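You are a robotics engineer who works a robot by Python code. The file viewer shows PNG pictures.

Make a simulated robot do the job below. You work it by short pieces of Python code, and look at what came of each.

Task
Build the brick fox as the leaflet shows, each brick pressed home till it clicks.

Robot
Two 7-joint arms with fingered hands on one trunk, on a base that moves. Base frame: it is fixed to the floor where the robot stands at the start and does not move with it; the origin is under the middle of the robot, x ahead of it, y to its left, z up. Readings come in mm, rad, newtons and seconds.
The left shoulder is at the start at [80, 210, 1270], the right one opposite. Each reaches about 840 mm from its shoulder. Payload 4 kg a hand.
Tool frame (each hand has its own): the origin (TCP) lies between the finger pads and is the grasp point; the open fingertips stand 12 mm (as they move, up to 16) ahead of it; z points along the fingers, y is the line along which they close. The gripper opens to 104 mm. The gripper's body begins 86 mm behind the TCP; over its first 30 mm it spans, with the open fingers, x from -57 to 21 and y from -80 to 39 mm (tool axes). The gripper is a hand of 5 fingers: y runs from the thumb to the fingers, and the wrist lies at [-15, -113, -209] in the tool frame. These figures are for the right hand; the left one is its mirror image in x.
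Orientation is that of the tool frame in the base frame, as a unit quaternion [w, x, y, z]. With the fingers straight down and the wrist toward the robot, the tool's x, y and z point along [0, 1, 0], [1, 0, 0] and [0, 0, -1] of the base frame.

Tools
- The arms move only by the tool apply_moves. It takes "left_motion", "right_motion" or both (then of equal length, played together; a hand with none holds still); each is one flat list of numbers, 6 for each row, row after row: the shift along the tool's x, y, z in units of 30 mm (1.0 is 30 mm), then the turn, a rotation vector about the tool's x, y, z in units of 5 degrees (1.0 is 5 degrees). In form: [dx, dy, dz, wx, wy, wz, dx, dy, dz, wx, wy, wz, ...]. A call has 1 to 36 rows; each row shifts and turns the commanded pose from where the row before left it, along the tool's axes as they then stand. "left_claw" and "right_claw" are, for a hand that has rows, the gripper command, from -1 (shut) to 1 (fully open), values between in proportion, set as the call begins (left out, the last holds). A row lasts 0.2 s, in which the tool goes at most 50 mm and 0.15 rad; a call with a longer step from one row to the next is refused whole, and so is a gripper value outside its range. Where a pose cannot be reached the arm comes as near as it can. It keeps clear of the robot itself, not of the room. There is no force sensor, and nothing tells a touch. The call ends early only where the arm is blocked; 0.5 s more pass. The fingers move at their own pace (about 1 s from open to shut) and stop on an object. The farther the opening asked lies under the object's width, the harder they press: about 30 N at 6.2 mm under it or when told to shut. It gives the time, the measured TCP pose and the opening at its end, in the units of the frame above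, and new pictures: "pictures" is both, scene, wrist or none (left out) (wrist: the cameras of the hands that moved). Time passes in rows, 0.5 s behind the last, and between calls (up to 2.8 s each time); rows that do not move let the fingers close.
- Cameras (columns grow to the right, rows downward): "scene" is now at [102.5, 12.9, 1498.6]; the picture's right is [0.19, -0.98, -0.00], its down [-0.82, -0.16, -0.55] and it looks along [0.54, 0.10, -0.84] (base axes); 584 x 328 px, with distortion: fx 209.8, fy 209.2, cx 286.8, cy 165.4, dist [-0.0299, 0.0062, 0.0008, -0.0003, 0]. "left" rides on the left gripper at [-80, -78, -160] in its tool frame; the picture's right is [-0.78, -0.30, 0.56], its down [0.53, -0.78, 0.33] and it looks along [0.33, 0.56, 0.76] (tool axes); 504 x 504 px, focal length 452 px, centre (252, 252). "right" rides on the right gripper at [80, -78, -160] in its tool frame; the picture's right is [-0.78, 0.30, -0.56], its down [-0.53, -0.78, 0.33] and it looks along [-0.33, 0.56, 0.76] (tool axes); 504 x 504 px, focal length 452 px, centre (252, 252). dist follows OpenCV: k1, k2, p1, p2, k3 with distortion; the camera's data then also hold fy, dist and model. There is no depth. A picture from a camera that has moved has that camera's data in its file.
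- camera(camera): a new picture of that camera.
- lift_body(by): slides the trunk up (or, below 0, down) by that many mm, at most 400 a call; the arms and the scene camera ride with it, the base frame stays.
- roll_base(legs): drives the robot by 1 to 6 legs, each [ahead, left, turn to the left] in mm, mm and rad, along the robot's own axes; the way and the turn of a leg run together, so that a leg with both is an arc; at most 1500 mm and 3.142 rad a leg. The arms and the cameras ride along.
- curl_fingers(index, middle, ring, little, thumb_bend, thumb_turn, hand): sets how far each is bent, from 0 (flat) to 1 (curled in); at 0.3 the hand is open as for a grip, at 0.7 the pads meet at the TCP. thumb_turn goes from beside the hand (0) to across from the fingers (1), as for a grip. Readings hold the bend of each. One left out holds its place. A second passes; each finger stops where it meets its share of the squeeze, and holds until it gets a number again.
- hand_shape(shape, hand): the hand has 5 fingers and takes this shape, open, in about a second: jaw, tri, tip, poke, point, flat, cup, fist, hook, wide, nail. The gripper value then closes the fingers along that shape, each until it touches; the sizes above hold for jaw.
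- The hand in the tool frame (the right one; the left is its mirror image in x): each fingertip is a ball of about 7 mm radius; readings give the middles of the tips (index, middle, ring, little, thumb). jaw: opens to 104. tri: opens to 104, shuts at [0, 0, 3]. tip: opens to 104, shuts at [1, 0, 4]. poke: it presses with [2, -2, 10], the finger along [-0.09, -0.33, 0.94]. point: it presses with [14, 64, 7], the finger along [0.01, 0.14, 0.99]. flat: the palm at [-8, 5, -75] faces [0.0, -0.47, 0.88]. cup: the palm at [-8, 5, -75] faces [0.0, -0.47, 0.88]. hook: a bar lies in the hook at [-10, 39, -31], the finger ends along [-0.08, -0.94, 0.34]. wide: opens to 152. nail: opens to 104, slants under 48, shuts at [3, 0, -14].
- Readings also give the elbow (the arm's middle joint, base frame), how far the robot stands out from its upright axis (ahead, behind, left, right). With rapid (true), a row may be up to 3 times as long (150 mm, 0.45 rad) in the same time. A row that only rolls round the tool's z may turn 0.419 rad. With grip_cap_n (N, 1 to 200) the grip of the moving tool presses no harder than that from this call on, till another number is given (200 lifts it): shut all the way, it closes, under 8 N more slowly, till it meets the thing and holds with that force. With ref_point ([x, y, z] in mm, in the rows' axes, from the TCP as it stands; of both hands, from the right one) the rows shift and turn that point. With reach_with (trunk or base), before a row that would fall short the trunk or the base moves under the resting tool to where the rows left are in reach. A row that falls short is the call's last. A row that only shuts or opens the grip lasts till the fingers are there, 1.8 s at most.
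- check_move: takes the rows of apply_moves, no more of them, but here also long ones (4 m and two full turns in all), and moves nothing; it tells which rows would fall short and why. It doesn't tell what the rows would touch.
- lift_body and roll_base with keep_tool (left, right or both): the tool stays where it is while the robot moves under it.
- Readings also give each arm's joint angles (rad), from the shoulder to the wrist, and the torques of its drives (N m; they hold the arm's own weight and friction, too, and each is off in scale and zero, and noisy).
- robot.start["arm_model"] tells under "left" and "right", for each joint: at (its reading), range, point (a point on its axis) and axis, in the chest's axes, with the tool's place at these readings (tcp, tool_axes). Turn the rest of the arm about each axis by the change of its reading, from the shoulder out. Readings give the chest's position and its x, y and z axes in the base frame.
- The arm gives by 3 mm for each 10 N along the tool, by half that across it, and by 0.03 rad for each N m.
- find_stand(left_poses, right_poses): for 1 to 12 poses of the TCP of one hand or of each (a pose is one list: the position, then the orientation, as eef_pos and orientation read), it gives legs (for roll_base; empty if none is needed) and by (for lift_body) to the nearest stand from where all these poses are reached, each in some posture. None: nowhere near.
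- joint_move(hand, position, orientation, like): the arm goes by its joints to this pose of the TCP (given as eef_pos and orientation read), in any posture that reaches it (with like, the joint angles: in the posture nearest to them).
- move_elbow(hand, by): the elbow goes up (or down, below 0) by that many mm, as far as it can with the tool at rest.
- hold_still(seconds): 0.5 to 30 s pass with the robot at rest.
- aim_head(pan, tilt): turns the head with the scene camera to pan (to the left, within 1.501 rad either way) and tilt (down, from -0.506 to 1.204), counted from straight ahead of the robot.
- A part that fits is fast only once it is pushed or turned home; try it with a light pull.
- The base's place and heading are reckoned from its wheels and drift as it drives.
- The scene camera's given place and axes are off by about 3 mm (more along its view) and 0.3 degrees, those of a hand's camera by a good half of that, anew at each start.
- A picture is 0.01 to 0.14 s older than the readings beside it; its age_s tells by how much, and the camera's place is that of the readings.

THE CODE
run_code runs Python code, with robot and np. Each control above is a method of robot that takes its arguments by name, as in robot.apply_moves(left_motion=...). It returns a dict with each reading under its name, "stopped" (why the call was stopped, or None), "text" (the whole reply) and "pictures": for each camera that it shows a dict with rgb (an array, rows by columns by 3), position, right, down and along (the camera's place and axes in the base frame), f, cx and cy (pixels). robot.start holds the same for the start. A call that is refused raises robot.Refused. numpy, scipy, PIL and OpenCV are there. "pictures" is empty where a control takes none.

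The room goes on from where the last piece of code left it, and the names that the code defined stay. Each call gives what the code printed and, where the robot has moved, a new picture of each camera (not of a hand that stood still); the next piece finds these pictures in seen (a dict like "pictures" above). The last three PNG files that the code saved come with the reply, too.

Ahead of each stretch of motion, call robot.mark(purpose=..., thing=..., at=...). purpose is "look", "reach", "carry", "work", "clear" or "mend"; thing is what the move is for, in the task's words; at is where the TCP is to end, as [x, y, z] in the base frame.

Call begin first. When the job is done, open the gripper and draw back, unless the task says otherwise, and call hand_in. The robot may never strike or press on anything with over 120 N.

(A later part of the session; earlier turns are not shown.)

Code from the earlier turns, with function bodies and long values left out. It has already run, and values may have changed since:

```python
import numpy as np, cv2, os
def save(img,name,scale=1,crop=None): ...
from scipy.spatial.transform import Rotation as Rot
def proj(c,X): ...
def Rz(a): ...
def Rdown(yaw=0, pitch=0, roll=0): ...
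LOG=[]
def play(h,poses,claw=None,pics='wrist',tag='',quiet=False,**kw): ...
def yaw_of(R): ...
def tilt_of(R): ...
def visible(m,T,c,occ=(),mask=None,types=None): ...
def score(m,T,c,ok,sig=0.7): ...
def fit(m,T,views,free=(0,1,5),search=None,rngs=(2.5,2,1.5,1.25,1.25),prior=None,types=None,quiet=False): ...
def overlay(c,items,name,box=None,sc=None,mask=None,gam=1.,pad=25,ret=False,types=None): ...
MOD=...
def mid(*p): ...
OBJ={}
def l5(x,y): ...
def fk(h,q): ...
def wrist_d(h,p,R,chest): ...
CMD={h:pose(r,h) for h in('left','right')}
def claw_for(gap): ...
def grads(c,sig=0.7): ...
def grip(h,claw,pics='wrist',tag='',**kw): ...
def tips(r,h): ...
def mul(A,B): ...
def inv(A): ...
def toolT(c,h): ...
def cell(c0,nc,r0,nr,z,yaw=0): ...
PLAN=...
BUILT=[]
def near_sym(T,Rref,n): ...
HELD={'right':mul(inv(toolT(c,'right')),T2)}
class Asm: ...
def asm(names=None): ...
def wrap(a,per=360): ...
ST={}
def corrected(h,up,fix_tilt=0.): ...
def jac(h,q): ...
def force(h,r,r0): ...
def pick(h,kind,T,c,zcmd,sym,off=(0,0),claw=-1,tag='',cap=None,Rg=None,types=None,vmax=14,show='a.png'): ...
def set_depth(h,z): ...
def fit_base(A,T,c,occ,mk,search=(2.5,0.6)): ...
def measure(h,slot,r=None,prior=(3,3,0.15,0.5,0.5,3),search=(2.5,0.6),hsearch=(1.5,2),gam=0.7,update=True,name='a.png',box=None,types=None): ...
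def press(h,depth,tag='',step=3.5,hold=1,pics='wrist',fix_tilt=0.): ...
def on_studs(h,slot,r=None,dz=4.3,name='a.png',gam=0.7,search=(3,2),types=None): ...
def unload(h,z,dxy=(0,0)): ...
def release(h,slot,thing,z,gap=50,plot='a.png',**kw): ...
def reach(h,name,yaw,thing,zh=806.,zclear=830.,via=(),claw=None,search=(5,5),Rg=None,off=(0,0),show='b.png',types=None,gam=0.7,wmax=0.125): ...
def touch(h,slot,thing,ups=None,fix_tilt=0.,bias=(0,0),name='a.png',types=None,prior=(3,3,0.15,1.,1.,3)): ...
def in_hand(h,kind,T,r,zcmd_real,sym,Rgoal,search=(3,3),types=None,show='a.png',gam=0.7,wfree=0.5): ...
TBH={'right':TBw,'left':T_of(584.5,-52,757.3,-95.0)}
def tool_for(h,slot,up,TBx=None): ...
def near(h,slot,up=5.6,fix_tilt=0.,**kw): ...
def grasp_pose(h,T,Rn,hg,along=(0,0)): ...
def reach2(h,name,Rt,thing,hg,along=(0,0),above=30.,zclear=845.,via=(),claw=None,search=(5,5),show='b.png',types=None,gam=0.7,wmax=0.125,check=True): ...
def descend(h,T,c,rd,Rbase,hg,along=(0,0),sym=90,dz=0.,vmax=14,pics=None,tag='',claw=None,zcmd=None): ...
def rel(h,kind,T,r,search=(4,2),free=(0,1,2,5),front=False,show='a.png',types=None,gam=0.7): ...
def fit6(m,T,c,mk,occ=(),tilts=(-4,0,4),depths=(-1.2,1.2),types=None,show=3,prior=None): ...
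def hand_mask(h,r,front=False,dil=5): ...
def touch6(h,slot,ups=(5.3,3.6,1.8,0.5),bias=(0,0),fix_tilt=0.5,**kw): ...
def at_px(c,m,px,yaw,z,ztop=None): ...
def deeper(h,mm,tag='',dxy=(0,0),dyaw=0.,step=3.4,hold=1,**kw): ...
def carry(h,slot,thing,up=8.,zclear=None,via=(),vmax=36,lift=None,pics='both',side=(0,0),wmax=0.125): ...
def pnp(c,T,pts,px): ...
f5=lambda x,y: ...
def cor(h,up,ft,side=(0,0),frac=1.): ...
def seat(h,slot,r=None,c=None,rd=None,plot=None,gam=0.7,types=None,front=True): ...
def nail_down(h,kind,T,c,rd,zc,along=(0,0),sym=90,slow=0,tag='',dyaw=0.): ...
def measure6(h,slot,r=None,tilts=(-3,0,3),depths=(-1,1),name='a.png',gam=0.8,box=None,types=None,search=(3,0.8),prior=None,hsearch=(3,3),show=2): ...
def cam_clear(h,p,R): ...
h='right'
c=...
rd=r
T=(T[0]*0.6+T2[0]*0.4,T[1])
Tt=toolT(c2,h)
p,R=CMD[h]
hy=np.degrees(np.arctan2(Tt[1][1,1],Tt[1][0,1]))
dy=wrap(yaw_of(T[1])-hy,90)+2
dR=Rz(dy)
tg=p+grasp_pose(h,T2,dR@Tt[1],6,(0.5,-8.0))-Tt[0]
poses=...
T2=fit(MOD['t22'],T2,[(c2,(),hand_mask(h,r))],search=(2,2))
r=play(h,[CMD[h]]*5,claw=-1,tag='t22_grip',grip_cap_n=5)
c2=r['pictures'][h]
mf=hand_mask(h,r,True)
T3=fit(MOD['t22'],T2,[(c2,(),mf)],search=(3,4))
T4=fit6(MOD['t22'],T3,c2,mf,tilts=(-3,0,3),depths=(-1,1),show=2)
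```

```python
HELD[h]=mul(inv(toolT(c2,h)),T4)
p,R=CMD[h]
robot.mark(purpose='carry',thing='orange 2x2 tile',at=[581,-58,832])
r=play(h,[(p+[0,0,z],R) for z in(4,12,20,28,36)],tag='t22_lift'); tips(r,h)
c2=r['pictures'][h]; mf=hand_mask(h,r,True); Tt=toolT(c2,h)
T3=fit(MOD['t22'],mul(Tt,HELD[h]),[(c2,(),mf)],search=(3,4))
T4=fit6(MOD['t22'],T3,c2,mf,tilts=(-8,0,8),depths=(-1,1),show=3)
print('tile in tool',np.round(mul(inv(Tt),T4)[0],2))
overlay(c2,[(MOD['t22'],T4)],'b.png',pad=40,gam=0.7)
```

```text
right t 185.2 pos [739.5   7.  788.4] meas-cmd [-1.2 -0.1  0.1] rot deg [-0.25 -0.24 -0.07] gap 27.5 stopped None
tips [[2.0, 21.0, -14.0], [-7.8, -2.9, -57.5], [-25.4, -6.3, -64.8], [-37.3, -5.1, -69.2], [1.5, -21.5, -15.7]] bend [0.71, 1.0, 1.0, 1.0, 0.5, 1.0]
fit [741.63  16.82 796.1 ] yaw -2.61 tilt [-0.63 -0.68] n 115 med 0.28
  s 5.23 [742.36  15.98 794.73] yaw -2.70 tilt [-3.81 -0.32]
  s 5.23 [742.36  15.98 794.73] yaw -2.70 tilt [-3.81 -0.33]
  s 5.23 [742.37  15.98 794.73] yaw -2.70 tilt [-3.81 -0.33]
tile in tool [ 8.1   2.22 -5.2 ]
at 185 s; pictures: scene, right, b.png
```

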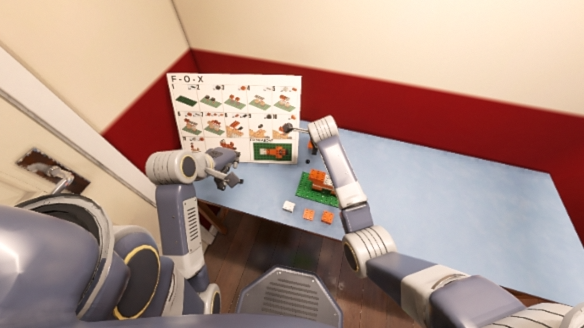

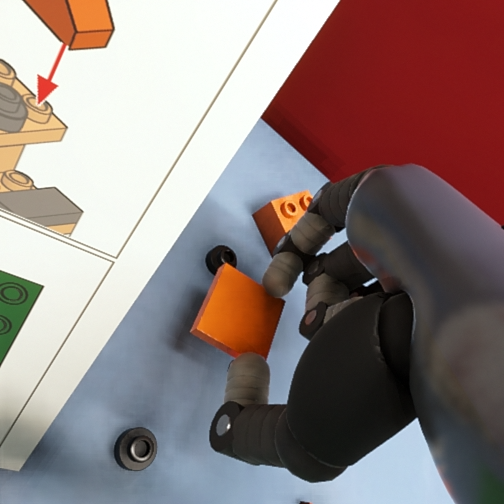

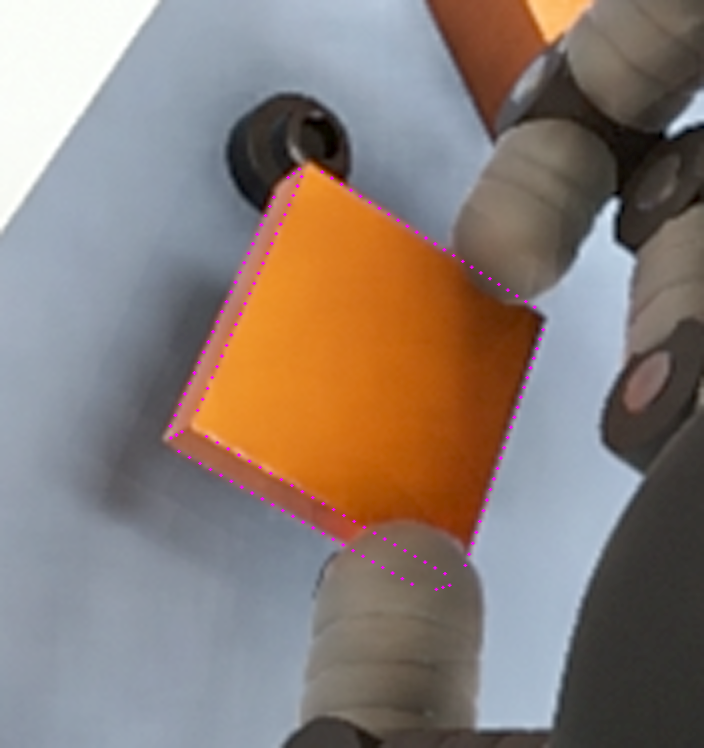

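```python
T4=near_sym(T4,mul(TBH[h],PLAN['tile'][1])[1],90); HELD[h]=mul(inv(Tt),T4)
r=carry(h,'tile','orange 2x2 tile',up=9,zclear=868,lift=850,via=[((660,-55,868),CMD[h][1])],side=(6,0))
measure6(h,'tile',r,tilts=(-5,0,5))
```

```text
right t 188.1 pos [579.5 -65.  840.7] meas-cmd [0.  1.7 0.2] rot deg [-0.22 -0.21 -0.17] gap 27.5 stopped None
tips [[2.0, 21.0, -14.0], [-7.8, -2.9, -57.5], [-25.4, -6.3, -64.8], [-37.3, -5.1, -69.2], [1.5, -21.5, -15.7]] bend [0.71, 1.0, 1.0, 1.0, 0.5, 1.0]
base [581.93 -53.34 760.74] yaw -96.81 score 4.91 tilt [-0.03 -0.07]
  s 5.50 [584.51 -58.49 846.34] yaw -91.53 tilt [-3.61  0.39]
  s 5.50 [584.51 -58.48 846.34] yaw -91.53 tilt [-3.61  0.39]
in hand [ 7.72  2.38 -4.14] moved [ 0.15 -0.31 -1.09] | held-goal (base axes) [ 2.67 -5.18  8.8 ] yaw 5.28 tilt [-3.61  0.39]
at 188 s; pictures: scene, right, a.png
```

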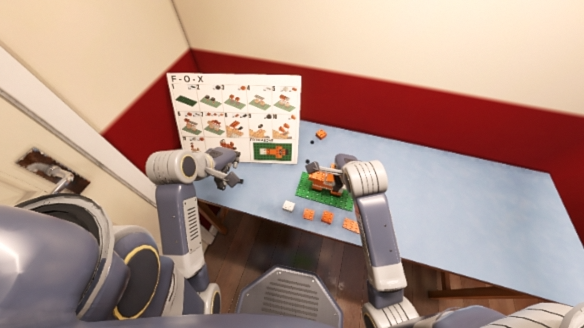

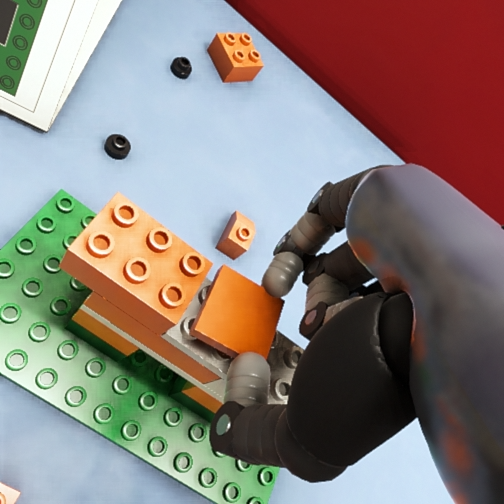

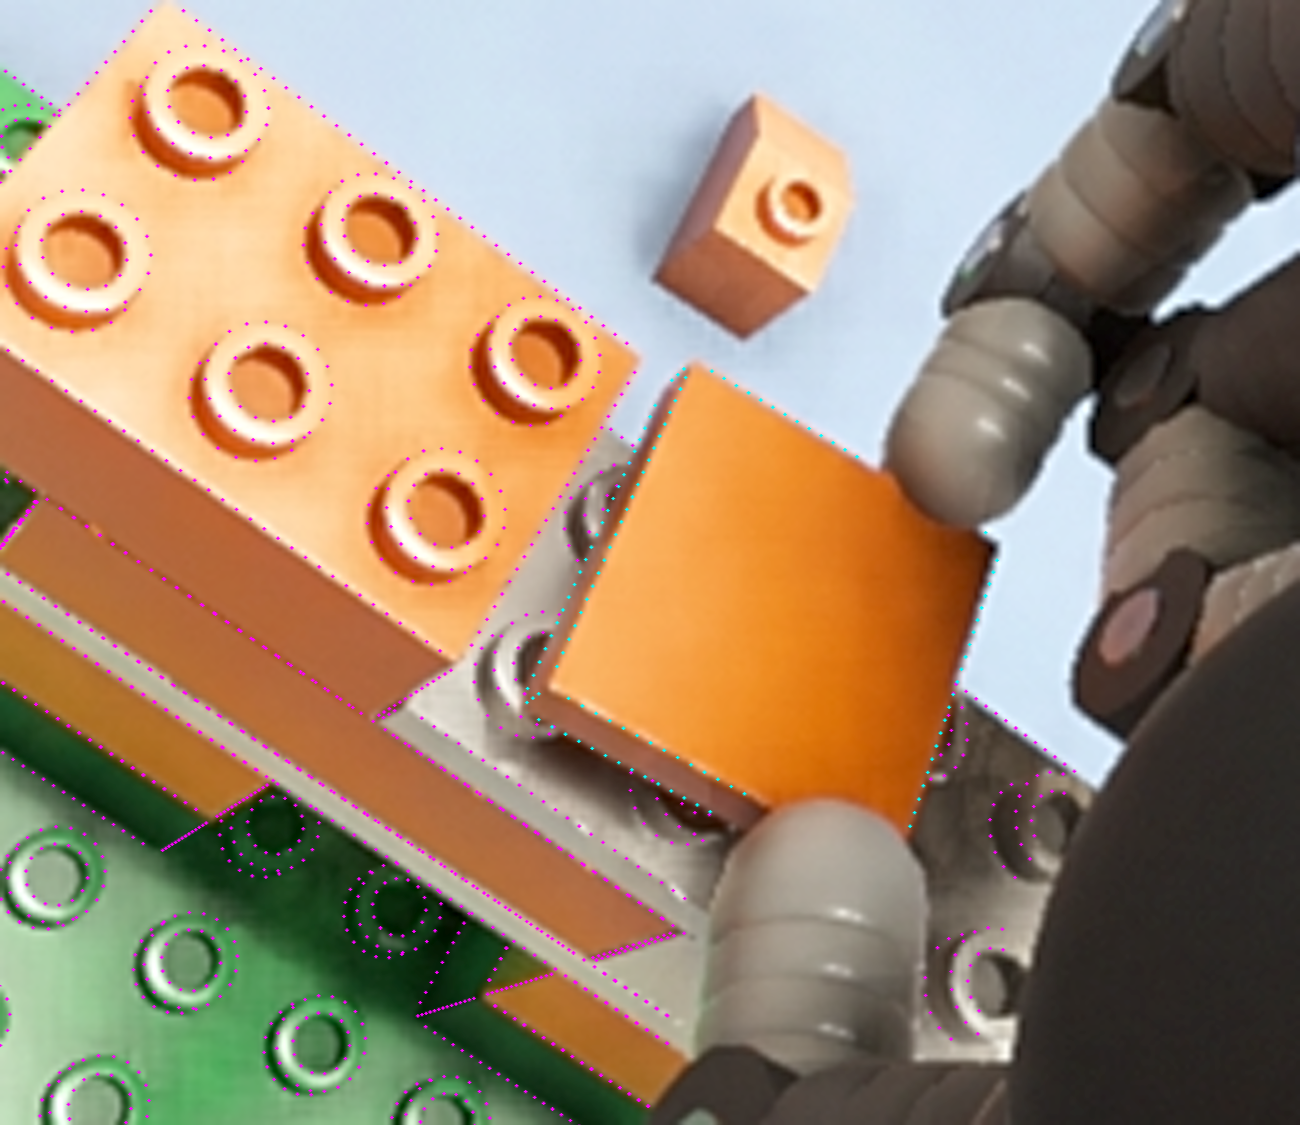

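```python
print(np.round(CMD[h][1],3)); print(np.round(T4[1],3)); print(np.round(HELD[h][1],3)); print(np.round(ST['Tt'][1],3))
ims=[LOG[i]['c']['rgb'][230:400,170:320] for i in range(len(LOG)) if LOG[i]['cam']=='right' and LOG[i]['tag'] in('t22_grip','t22_lift','tile_hover')]
save(np.hstack(ims),'b.png',3)
```

```text
[[ 0.003  1.    -0.005]
 [ 0.998 -0.003  0.065]
 [ 0.065 -0.005 -0.998]]
[[-0.152  0.988 -0.006]
 [-0.986 -0.151  0.067]
 [ 0.065  0.016  0.998]]
[[-0.992 -0.019  0.124]
 [-0.018  1.     0.003]
 [-0.124  0.    -0.992]]
[[ 0.009  1.    -0.003]
 [ 0.998 -0.009  0.061]
 [ 0.061 -0.003 -0.998]]
at 188 s; pictures: b.png
```

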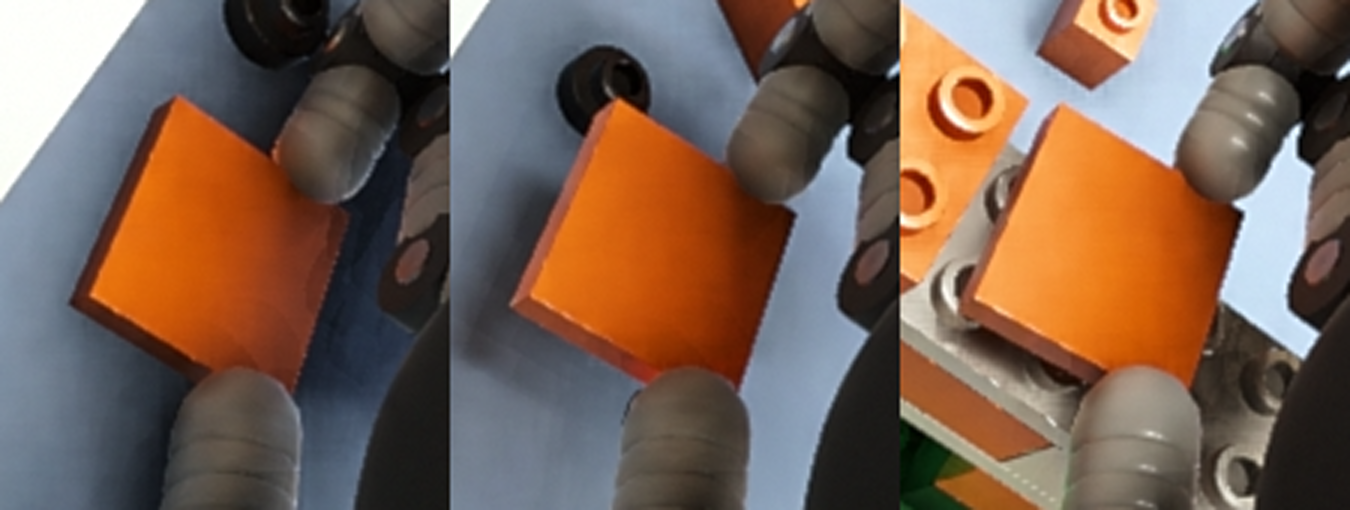

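```python
r=play(h,[cor(h,7.5,0.8,(3.0,0)),cor(h,6.2,1.1,(1.2,0)),cor(h,5.8,1.1,(1.0,0))],tag='tile_near'); tips(r,h)
measure6(h,'tile',r,tilts=(-3,0,3))
```

```text
right t 188.8 pos [575.7 -60.6 838. ] meas-cmd [-0.4  1.3  1. ] rot deg [0.13 0.15 0.07] gap 27.7 stopped None
tips [[2.2, 19.8, -13.4], [-7.8, -2.9, -57.5], [-25.1, -3.6, -63.7], [-37.3, -5.1, -69.2], [1.5, -21.5, -15.7]] bend [0.71, 1.0, 1.0, 1.0, 0.5, 1.0]
base [580.67 -52.98 760.72] yaw -96.87 score 4.90 tilt [-0.03 -0.03]
  s 5.70 [579.39 -53.55 844.61] yaw -96.92 tilt [ 0.47 -0.63]
  s 5.70 [579.38 -53.55 844.62] yaw -96.92 tilt [ 0.48 -0.62]
in hand [ 8.01  2.18 -4.18] moved [-0.16  0.3   0.08] | held-goal (base axes) [-1.24 -0.62  7.09] yaw -0.05 tilt [ 0.47 -0.63]
at 189 s; pictures: scene, right, a.png
```

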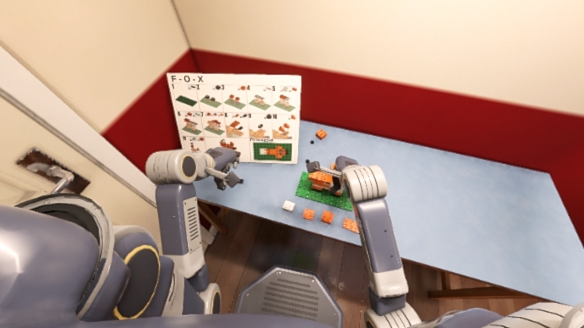

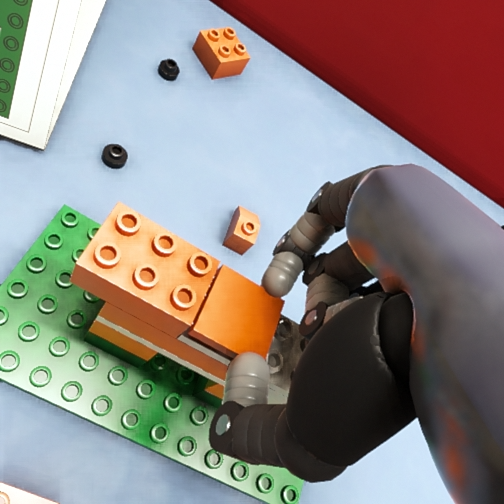

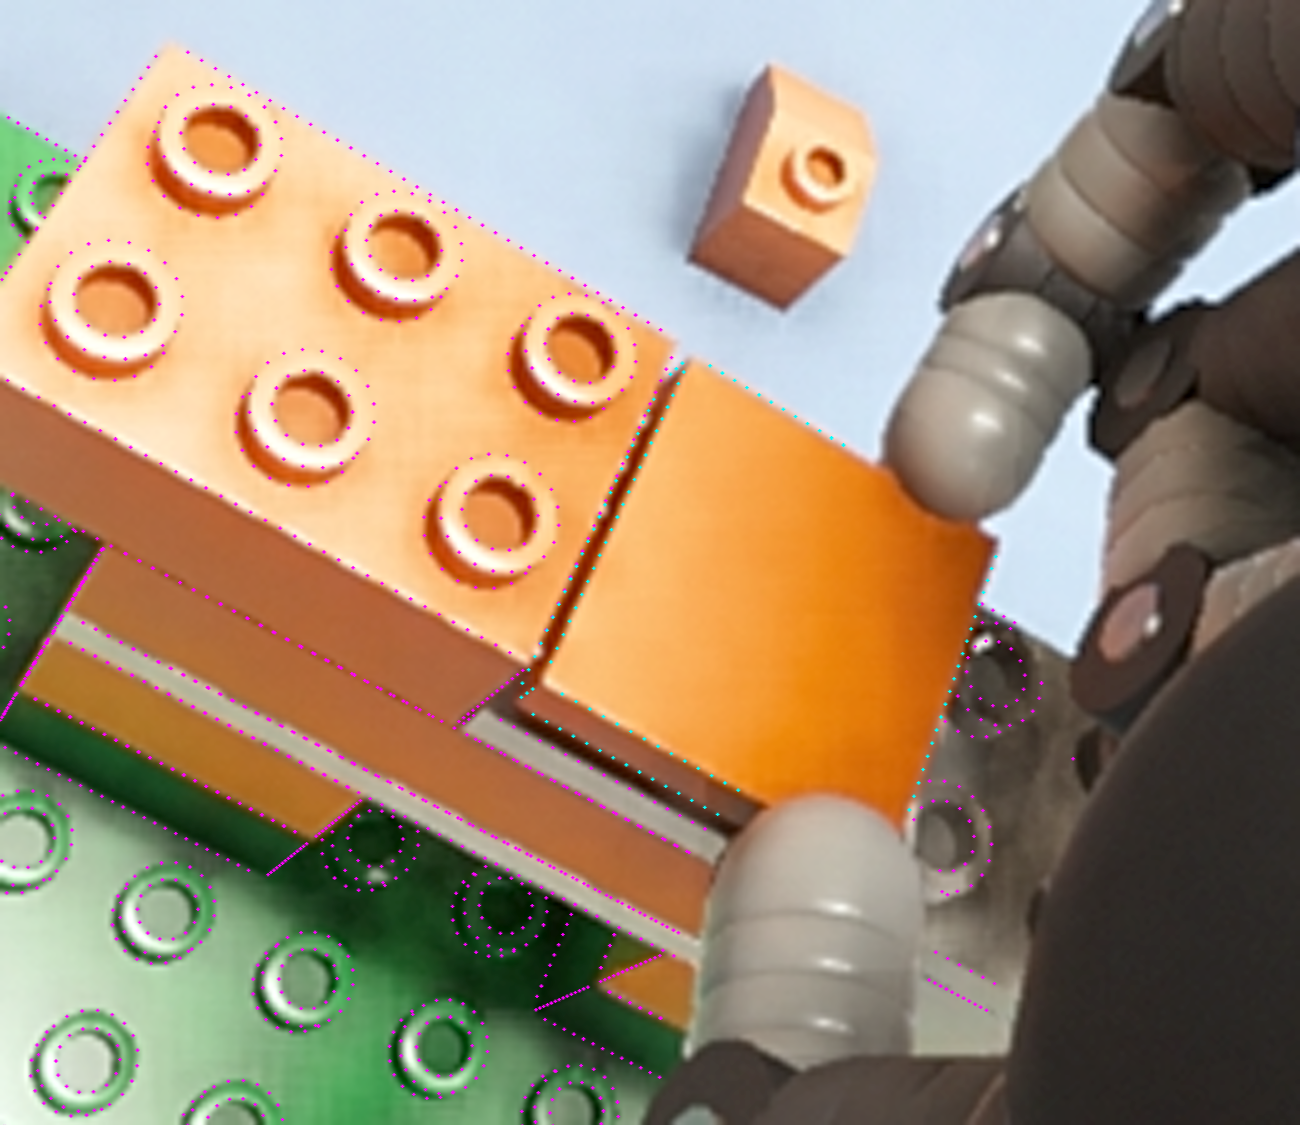

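```python
robot.mark(purpose='work',thing='orange 2x2 tile',at=corrected(h,0)[0].tolist())
r=touch6(h,'tile',ups=(6.0,4.8,3.4,1.8,0.5),bias=(0,-0.1),fix_tilt=0.)
```

```text
right t 190.1 pos [577.1 -61.4 833.1] meas-cmd [-0.2 -0.   2.7] rot deg [0.21 0.06 0.01] gap 28.0 stopped None
F [-2.4  0.3 -2.3]
tips [[2.2, 19.8, -13.4], [-7.8, -2.9, -57.5], [-25.1, -3.6, -63.7], [-37.3, -5.1, -69.2], [1.5, -21.5, -15.7]] bend [0.71, 1.0, 1.0, 1.0, 0.5, 1.0]
base [580.13 -51.79 760.44] yaw -96.85 score 4.77 tilt [-0.02 -0.04]
  s 5.45 [579.25 -50.64 843.36] yaw -97.32 tilt [4.06 0.22]
  s 5.45 [579.24 -50.63 843.37] yaw -97.31 tilt [4.06 0.21]
in hand [10.33  0.77 -8.95] moved [-1.26  1.77  5.04] | held-goal (base axes) [-0.83  1.13  6.12] yaw -0.47 tilt [4.06 0.22]
at 190 s; pictures: scene, right, a.png
```

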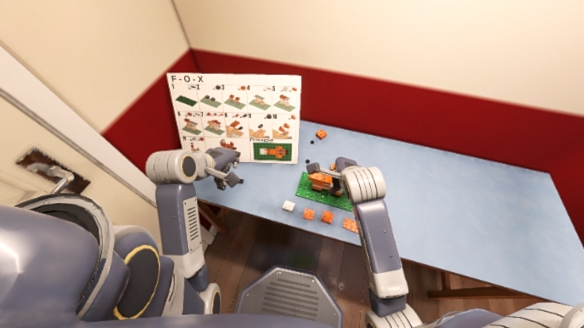

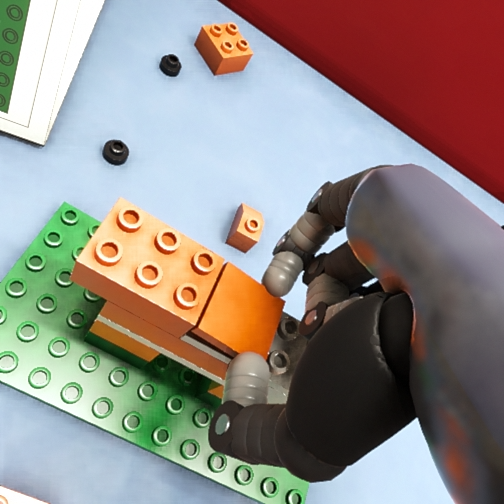

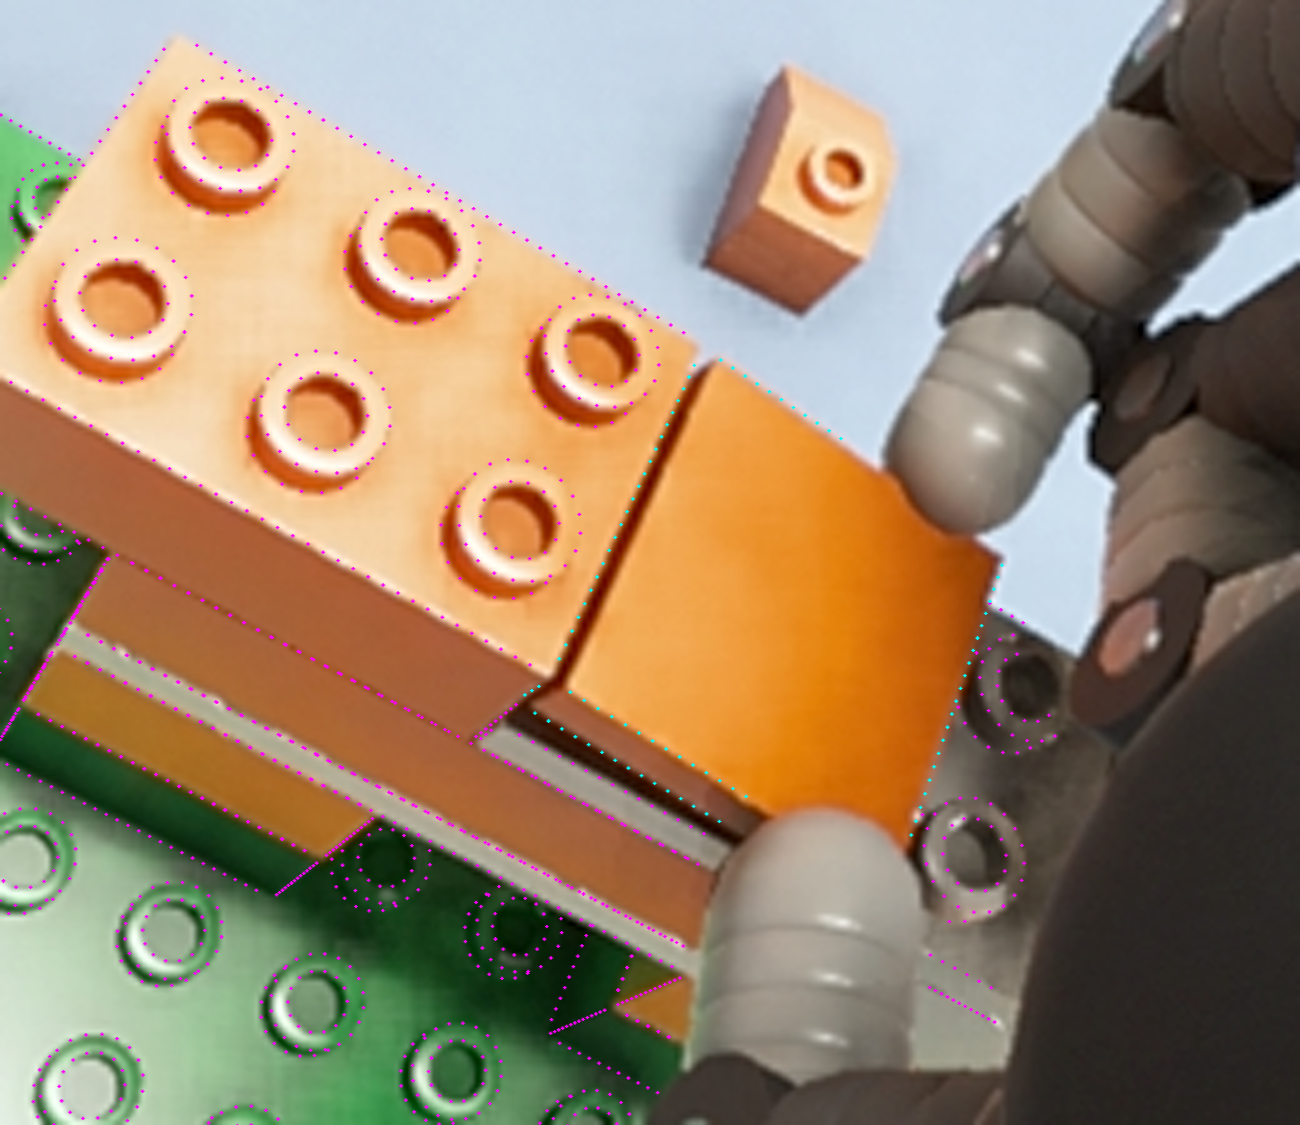

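```python
seat(h,'tile',r,plot='a.png')
```

```text
seat tile dz scan 4.25 fit 4.26 score 4.23 | with tilt 3.67 [1.3  1.44] | base [580.13 -51.79 760.44] -96.85 [-0.02 -0.04] s 4.77
at 190 s; pictures: a.png
```

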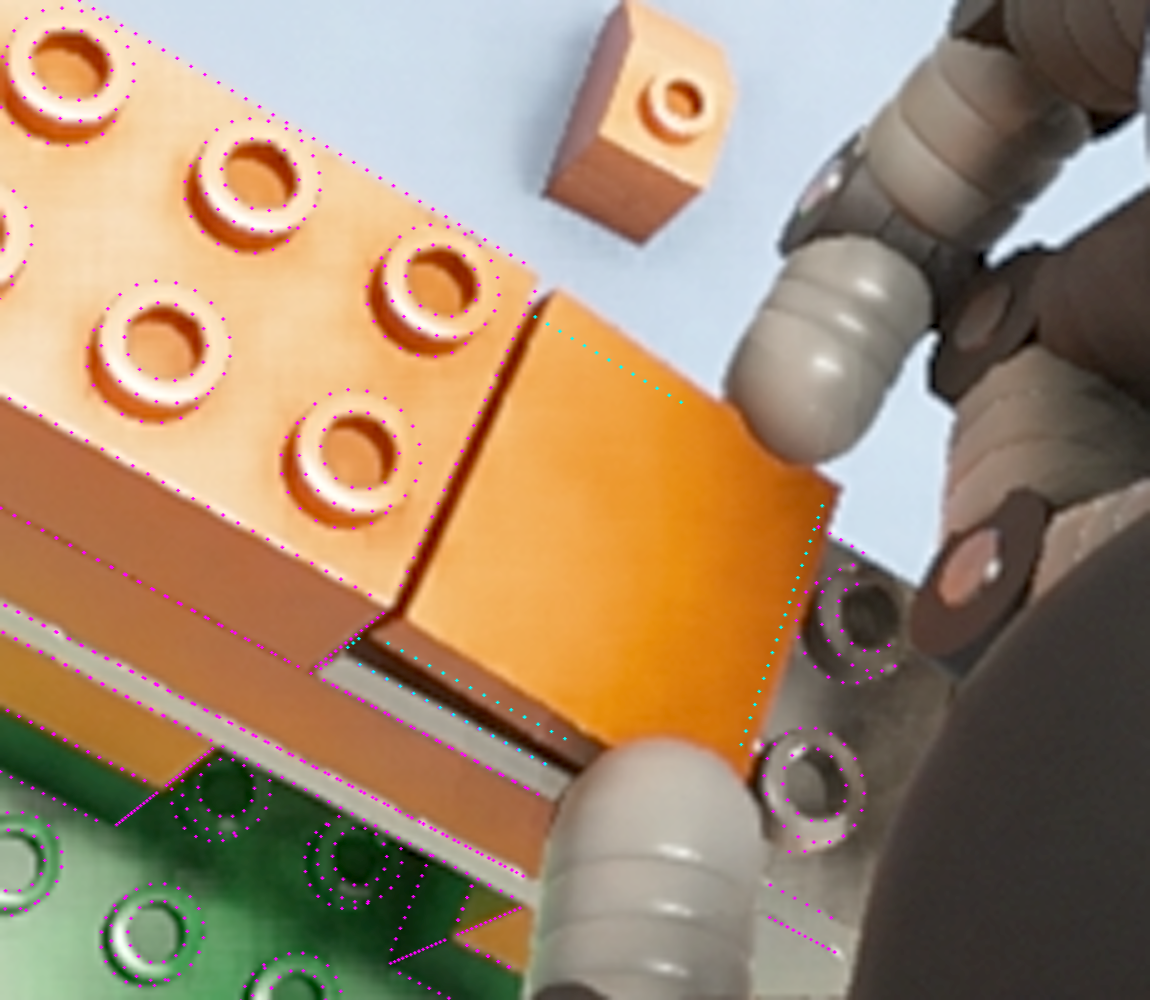

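```python
c=r['pictures'][h]; Tb=ST['Tb']; G=mul(Tb,PLAN['tile'][1]); uv=proj(c,G[0]); ox,oy=int(uv[0]-115),int(uv[1]-115)
pxs=(np.array([(556,290),(840,485),(402,617),(368,637)])+0.5)/5-0.5+[ox,oy]
pts_=[(-15.9,15.9,6.4),(15.9,15.9,6.4),(-15.9,-15.9,6.4),(-15.9,-15.9,0)]
Tp,e=pnp(c,(G[0]+[0,0,4.4],G[1]),pts_,pxs); print(np.round(Tp[0]-G[0],2),tilt_of(Tp[1]),yaw_of(Tp[1])-yaw_of(G[1]),e)
mf=hand_mask(h,r,True); occ=[(MOD['b23'],mul(Tb,PLAN['rump'][1]))]
for z in (2.5,3.5,4.4,5.4,6.4):
    v=G[0]+[0,0,6.4]-c['position']; v/=abs(v[2])
    T0=(Tp[0]-v*(z-(Tp[0]-G[0])[2]),Tp[1])
    T1=fit(MOD['t22'],T0,[(c,occ,mf)],free=(0,1,3,4,5),rngs=(1.25,1.0,1.0),quiet=True)
    print(z,np.round(G[1].T@(T1[0]-G[0]),2),tilt_of(T1[1]),'%.2f'%(yaw_of(T1[1])-yaw_of(G[1])),'s %.3f'%score(MOD['t22'],T1,c,visible(MOD['t22'],T1,c,occ,mf)))
T1=fit(MOD['t22'],Tp,[(c,occ,mf)],free=range(6),rngs=(1.25,1.0,1.0)); print(np.round(G[1].T@(T1[0]-G[0]),2))
overlay(c,[(asm(),Tb),(MOD['t22'],T1)],'a.png',box=(170,240,310,380),sc=8,gam=0.8,mask=mf)
```

```text
[ 2.19 -1.53 -0.72] [ 6.74 -2.61] 0.1696417741425904 [-0.4  0.   0.2  0.1  0.3  0.4 -0.1 -0.6]
2.5 [0.53 0.81 2.5 ] [ 7.03 -1.97] 0.12 s 5.600
3.5 [0.19 0.23 3.5 ] [ 7.7  -1.42] 0.05 s 5.656
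4.4 [-0.13 -0.29  4.4 ] [ 8.34 -0.94] -0.01 s 5.688
5.4 [-0.49 -0.88  5.4 ] [ 9.06 -0.45] -0.09 s 5.611
6.4 [-0.97 -1.35  6.4 ] [ 7.45 -0.19] 0.54 s 4.404
fit [580.35 -52.03 840.61] yaw -96.79 tilt [ 7.61 -1.5 ] n 91 med 0.08
[0.23 0.31 3.37]
at 190 s; pictures: a.png
```

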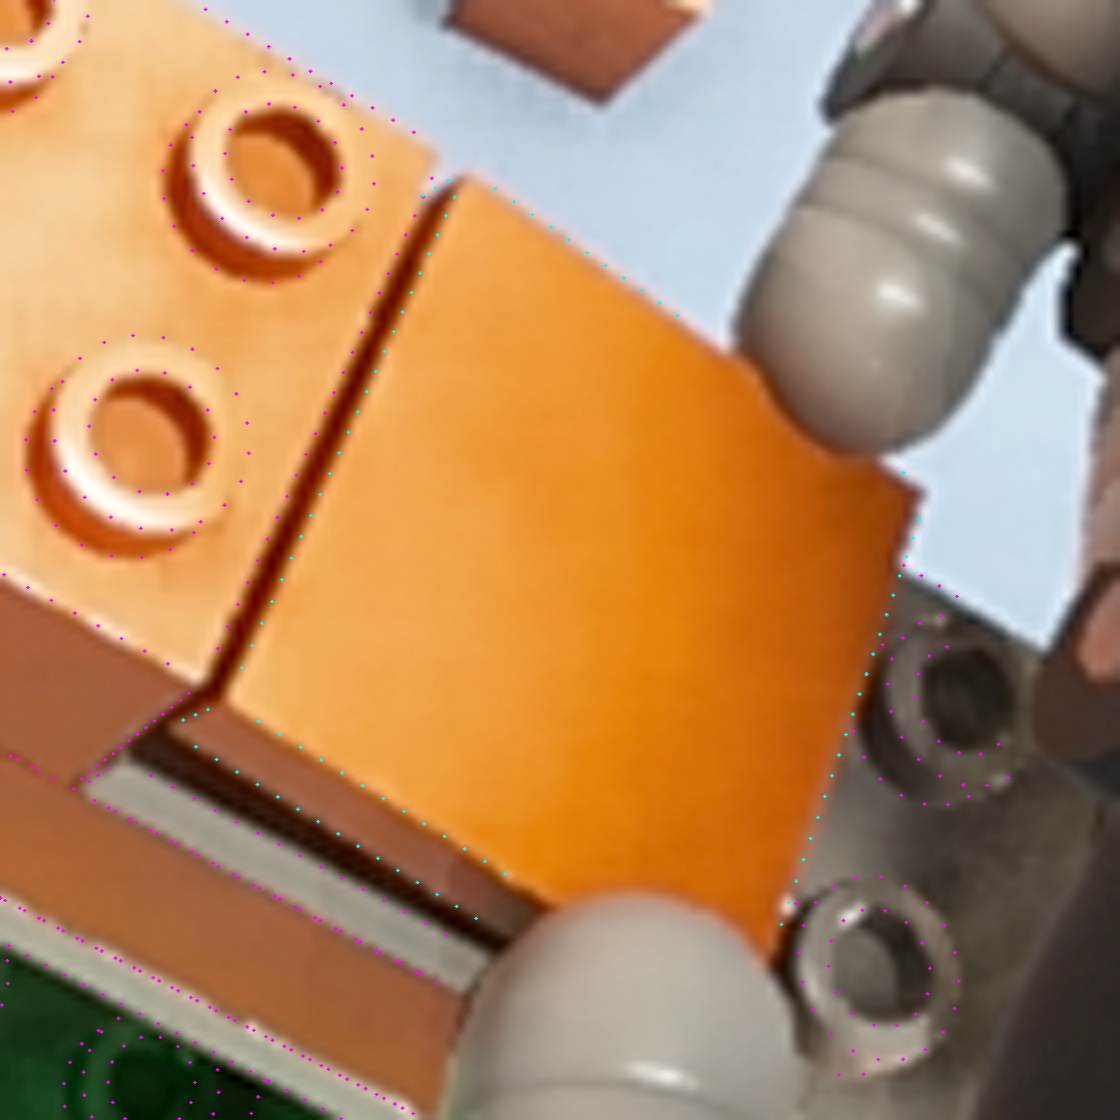

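```python
p,R=CMD[h]
robot.mark(purpose='work',thing='orange 2x2 tile',at=[581,-53,845])
Rv=Rdown(-7)
mid_=Rot.from_rotvec(Rot.from_matrix(Rv@R.T).as_rotvec()*0.5).as_matrix()@R
poses=[(p+[0,0,1.5],R),(p+[0,0,2.0],R),(p+[0,0,2.0],R),(p+[0,0,2.5],R),(p+[0,0,9],R),(p+[1,3,16],mid_),(np.array([581.5,-54.5,848.]),Rv)]
r=play(h,poses,claw=claw_for(43),tag='tile_open',grip_cap_n=12); tips(r,h)
def free_fit(h,slot,r,T0=None,name='a.png',front=True,zs=(2.5,3.5,4.4),tilts=(-3,0,3),rngs=(1.75,1.25,1.0,1.0),types=None,sc=7):
    c=r['pictures'][h]; m=MOD[PLAN[slot][0]]; mf=hand_mask(h,r,front); mk=hand_mask(h,r)
    A=asm([n for n in BUILT if n!=slot]); Tb=ST['TB'+h]; G=mul(Tb,PLAN[slot][1])
    Tb,s=fit_base(A,Tb,c,[(m,(G[0]+[0,0,3],G[1]))],mk,(2.5,0.8))
    Tb=fit(A,Tb,[(c,[(m,(G[0]+[0,0,3],G[1]))],mk)],free=range(6),prior=(9,9,9,.3,.3,3),quiet=True,rngs=(1.5,1.25))
    G=mul(Tb,PLAN[slot][1]); ST['TB'+h]=(Tb[0],Rz(yaw_of(Tb[1]))); print('base',np.round(Tb[0],2),'%.2f s %.2f'%(yaw_of(Tb[1]),s))
    hi=[n for n in BUILT if n!=slot and PLAN[n][1][0][2]+MOD[PLAN[n][0]].h>PLAN[slot][1][0][2]+1]
    occ=[(MOD[PLAN[n][0]],mul(Tb,PLAN[n][1])) for n in hi]; out=[]
    for z in zs:
        for a in tilts:
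            for b in tilts:
                T0=(G[0]+[0,0,z],Rot.from_rotvec(np.radians([a,b,0])).as_matrix()@G[1])
                T1=fit(m,T0,[(c,occ,mf)],free=range(6),rngs=rngs,quiet=True,types=types,prior=(1.5,1.5,3,8,8,3))
                out.append((score(m,T1,c,visible(m,T1,c,occ,mf,types)),T1))
    out.sort(key=lambda x:-x[0]); seen_=[]
    for s,T1 in out:
        d=G[1].T@(T1[0]-G[0])
        if all(np.linalg.norm(d-q)>0.5 for q in seen_) and len(seen_)<3:
            seen_.append(d); print('  s %.2f'%s,'off (fox axes)',np.round(d,2),'yaw %.2f'%wrap(yaw_of(T1[1])-yaw_of(G[1])),'tilt',tilt_of(T1[1]))
    Tt=toolT(c,h); ST.update(Tb=Tb,G=G,Tt=Tt,Tf=out[0][1])
    for i in(0,4): print('  tip',np.round(G[1].T@(Tt[0]+Tt[1]@np.array(r[h+'_fingertips'][i])-G[0]),1),end='')
    print()
    uv=proj(c,G[0]+[0,0,m.h]); w=int(560/sc)
    overlay(c,[(A,Tb),(m,out[0][1])],name,box=(int(max(0,uv[0]-w)),int(max(0,uv[1]-w)),int(min(504,uv[0]+w)),int(min(504,uv[1]+w))),sc=sc,gam=0.8,mask=mf)
free_fit(h,'tile',r,tilts=(-4,0,4,8))
```

```text
right t 192.0 pos [579.9 -53.6 848.4] meas-cmd [-1.6  0.9  0.4] rot deg [-0.25 -0.07 -0.13] gap 42.5 stopped None
tips [[1.6, 28.3, -14.2], [-7.5, -4.2, -47.0], [-25.2, -6.8, -55.0], [-36.2, -8.0, -62.2], [-0.2, -29.5, -15.4]] bend [0.63, 0.93, 0.95, 0.96, 0.41, 1.0]
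base [580.27 -53.46 760.63] -96.83 s 4.87
  s 5.79 off (fox axes) [0.37 0.29 3.27] yaw -0.12 tilt [ 7.92 -1.42]
  s 5.53 off (fox axes) [-0.32  0.03  3.83] yaw -1.37 tilt [ 4.55 -0.28]
  s 5.49 off (fox axes) [-0.65 -0.17  4.25] yaw -1.42 tilt [4.43 0.1 ]
  tip [-1.3 29.3 26.6]  tip [  0.1 -28.6  27.9]
at 192 s; pictures: scene, right, a.png
```

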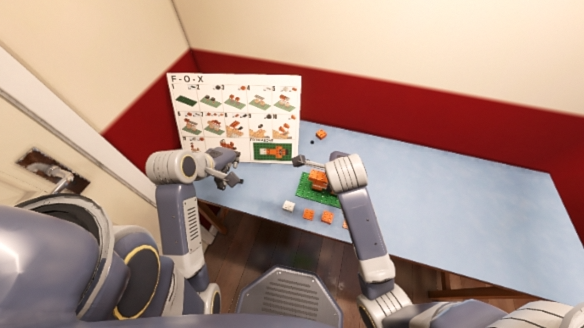

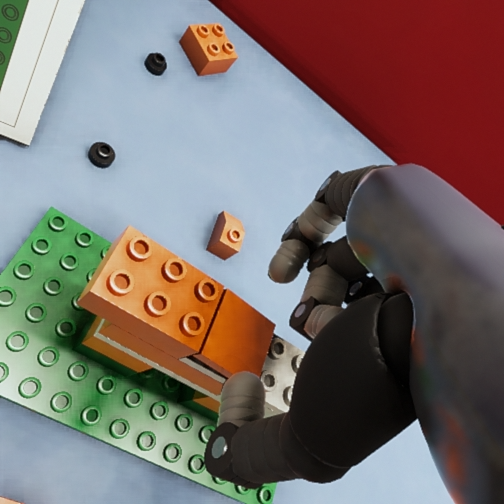

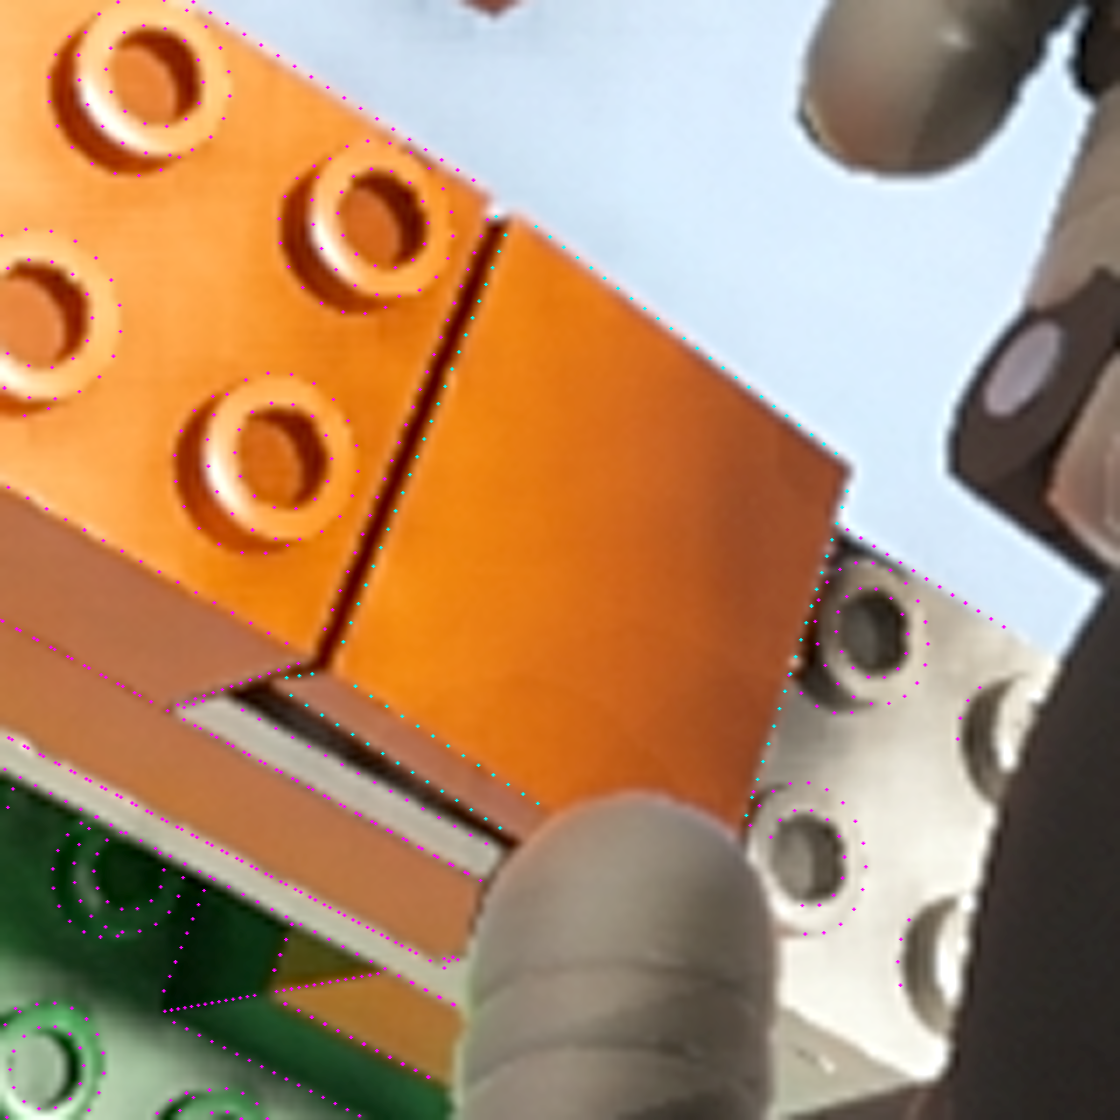

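```python
p,R=CMD[h]; ST['r0']=r
robot.mark(purpose='work',thing='orange 2x2 tile',at=[581,-53,834])
q=p+[0.6,0.3,0]
poses=[(q+[0,0,-z],R) for z in(0.5,1.5,3,5,7.5,10)]+[(q+[0,0.6,-12.5],R),(q+[0,1.0,-15],R),(q+[0,1.0,-15],R)]
r=play(h,poses,claw=-1,tag='tile_push1'); tips(r,h); print('F',force(h,r,ST['r0']))
free_fit(h,'tile',r,front=False,zs=(1,2,3),tilts=(-3,0,4))
```

```text
right t 195.9 pos [581.9 -53.7 838.1] meas-cmd [-0.2 -0.5  5.1] rot deg [-0.01 -0.16 -0.13] gap 0.2 stopped None
tips [[3.4, 3.6, -13.5], [-8.6, -3.0, -58.4], [-25.4, -5.5, -65.8], [-37.1, -5.8, -70.4], [2.3, -6.9, -16.8]] bend [0.77, 1.0, 1.0, 1.0, 0.5, 1.0]
F [ 1.2  2.  -7.3]
base [580.13 -52.38 760.91] -96.91 s 4.83
  s 5.52 off (fox axes) [-0.48  0.08  1.44] yaw -0.24 tilt [-2.97 -4.82]
  s 5.09 off (fox axes) [0.01 0.26 1.83] yaw -0.74 tilt [-2.91  2.87]
  s 4.61 off (fox axes) [-0.41  0.56  1.22] yaw 0.18 tilt [-1.53  2.62]
  tip [-4.5  6.7 14.5]  tip [-3.5 -3.8 17.7]
at 196 s; pictures: scene, right, a.png
```

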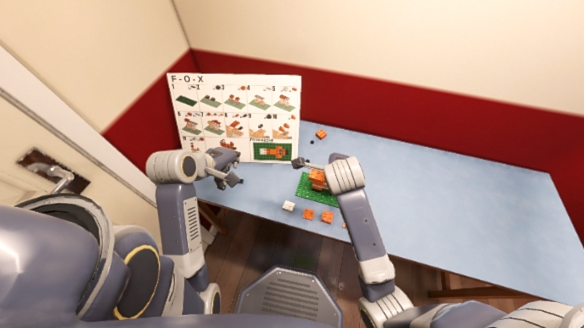

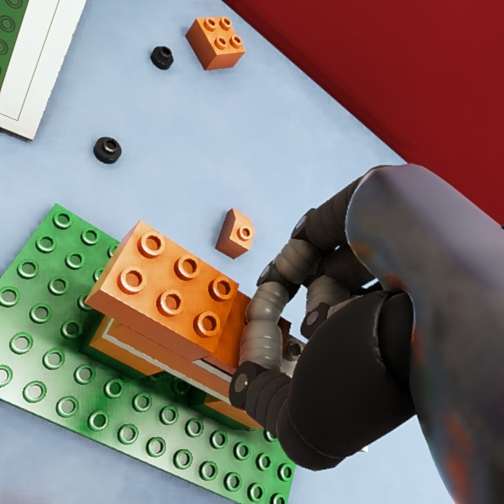

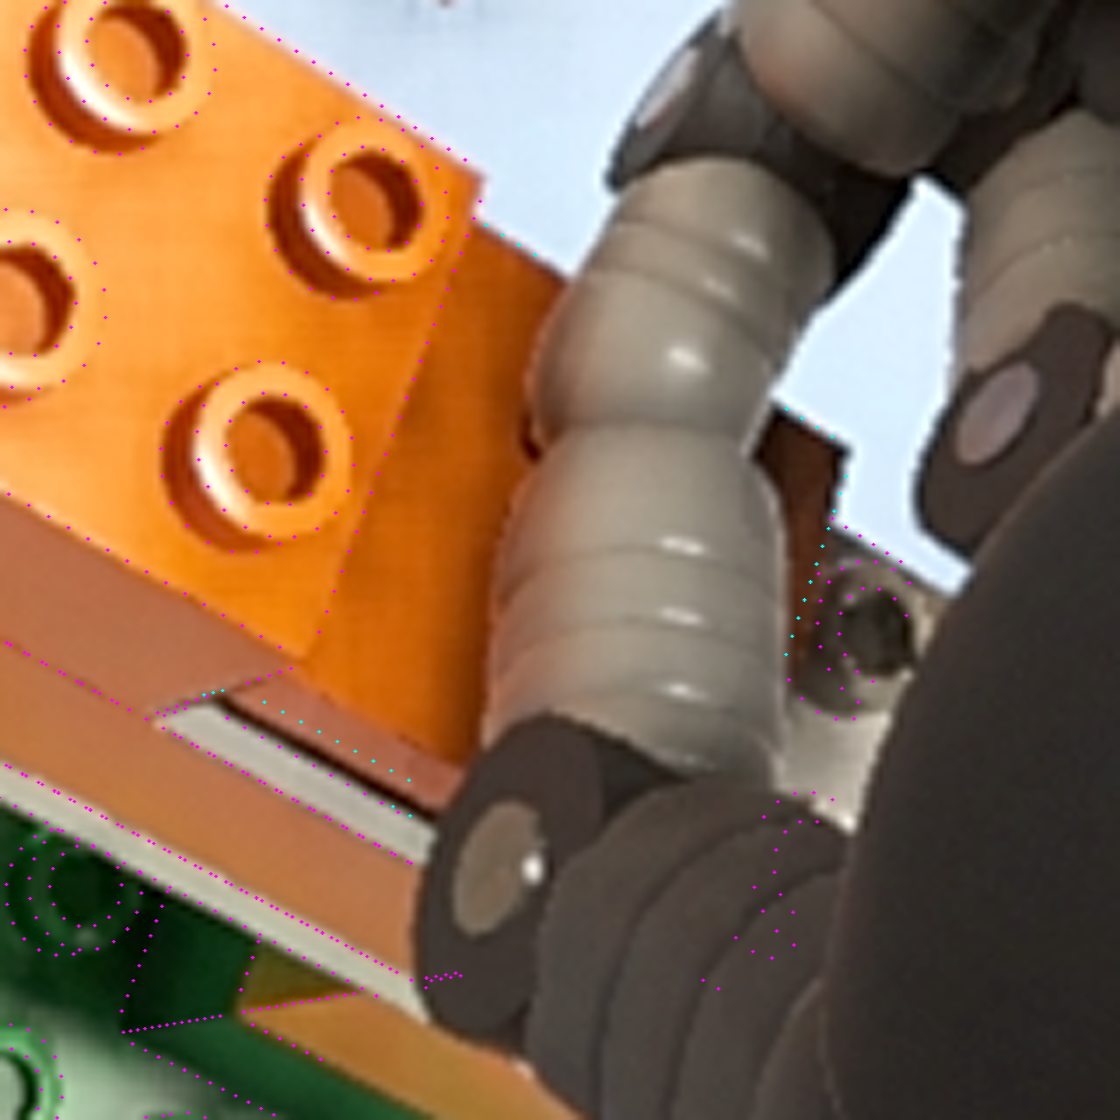

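```python
r=deeper(h,13,tag='tile_press',dxy=(-0.8,-1.0))
free_fit(h,'tile',r,front=False,zs=(0,1),tilts=(-2,0,2),name='b.png')
seat(h,'tile',r,front=False,plot=None)
```

```text
right t 197.2 pos [580.4 -53.5 834.1] meas-cmd [-0.9  0.7 14.1] rot deg [ 0.41 -1.32 -0.13] gap 0.2 stopped None
tips [[3.9, 2.7, -15.2], [-8.6, -3.0, -58.4], [-24.5, -4.0, -65.4], [-37.1, -5.8, -70.4], [2.3, -6.9, -16.8]] bend [0.77, 1.0, 1.0, 1.0, 0.5, 1.0]
F [ -1.8   1.1 -21.8]
base [580.75 -52.48 760.74] -96.89 s 4.75
  s 4.16 off (fox axes) [-0.04 -0.09  0.05] yaw -0.30 tilt [-0.01  2.  ]
  s 3.84 off (fox axes) [-0.09 -0.39  0.57] yaw 0.36 tilt [1.09 2.15]
  s 3.12 off (fox axes) [-0.35  0.17  0.55] yaw 0.20 tilt [-4.    2.32]
  tip [-4.6  5.3 13. ]  tip [-3.  -4.3 14.4]
seat tile dz scan 0.00 fit -0.08 score 3.68 | with tilt -0.08 [0.1  1.86] | base [580.74 -52.48 760.75] -96.89 [-0.01  0.01] s 4.74
at 197 s; pictures: scene, right, b.png
```

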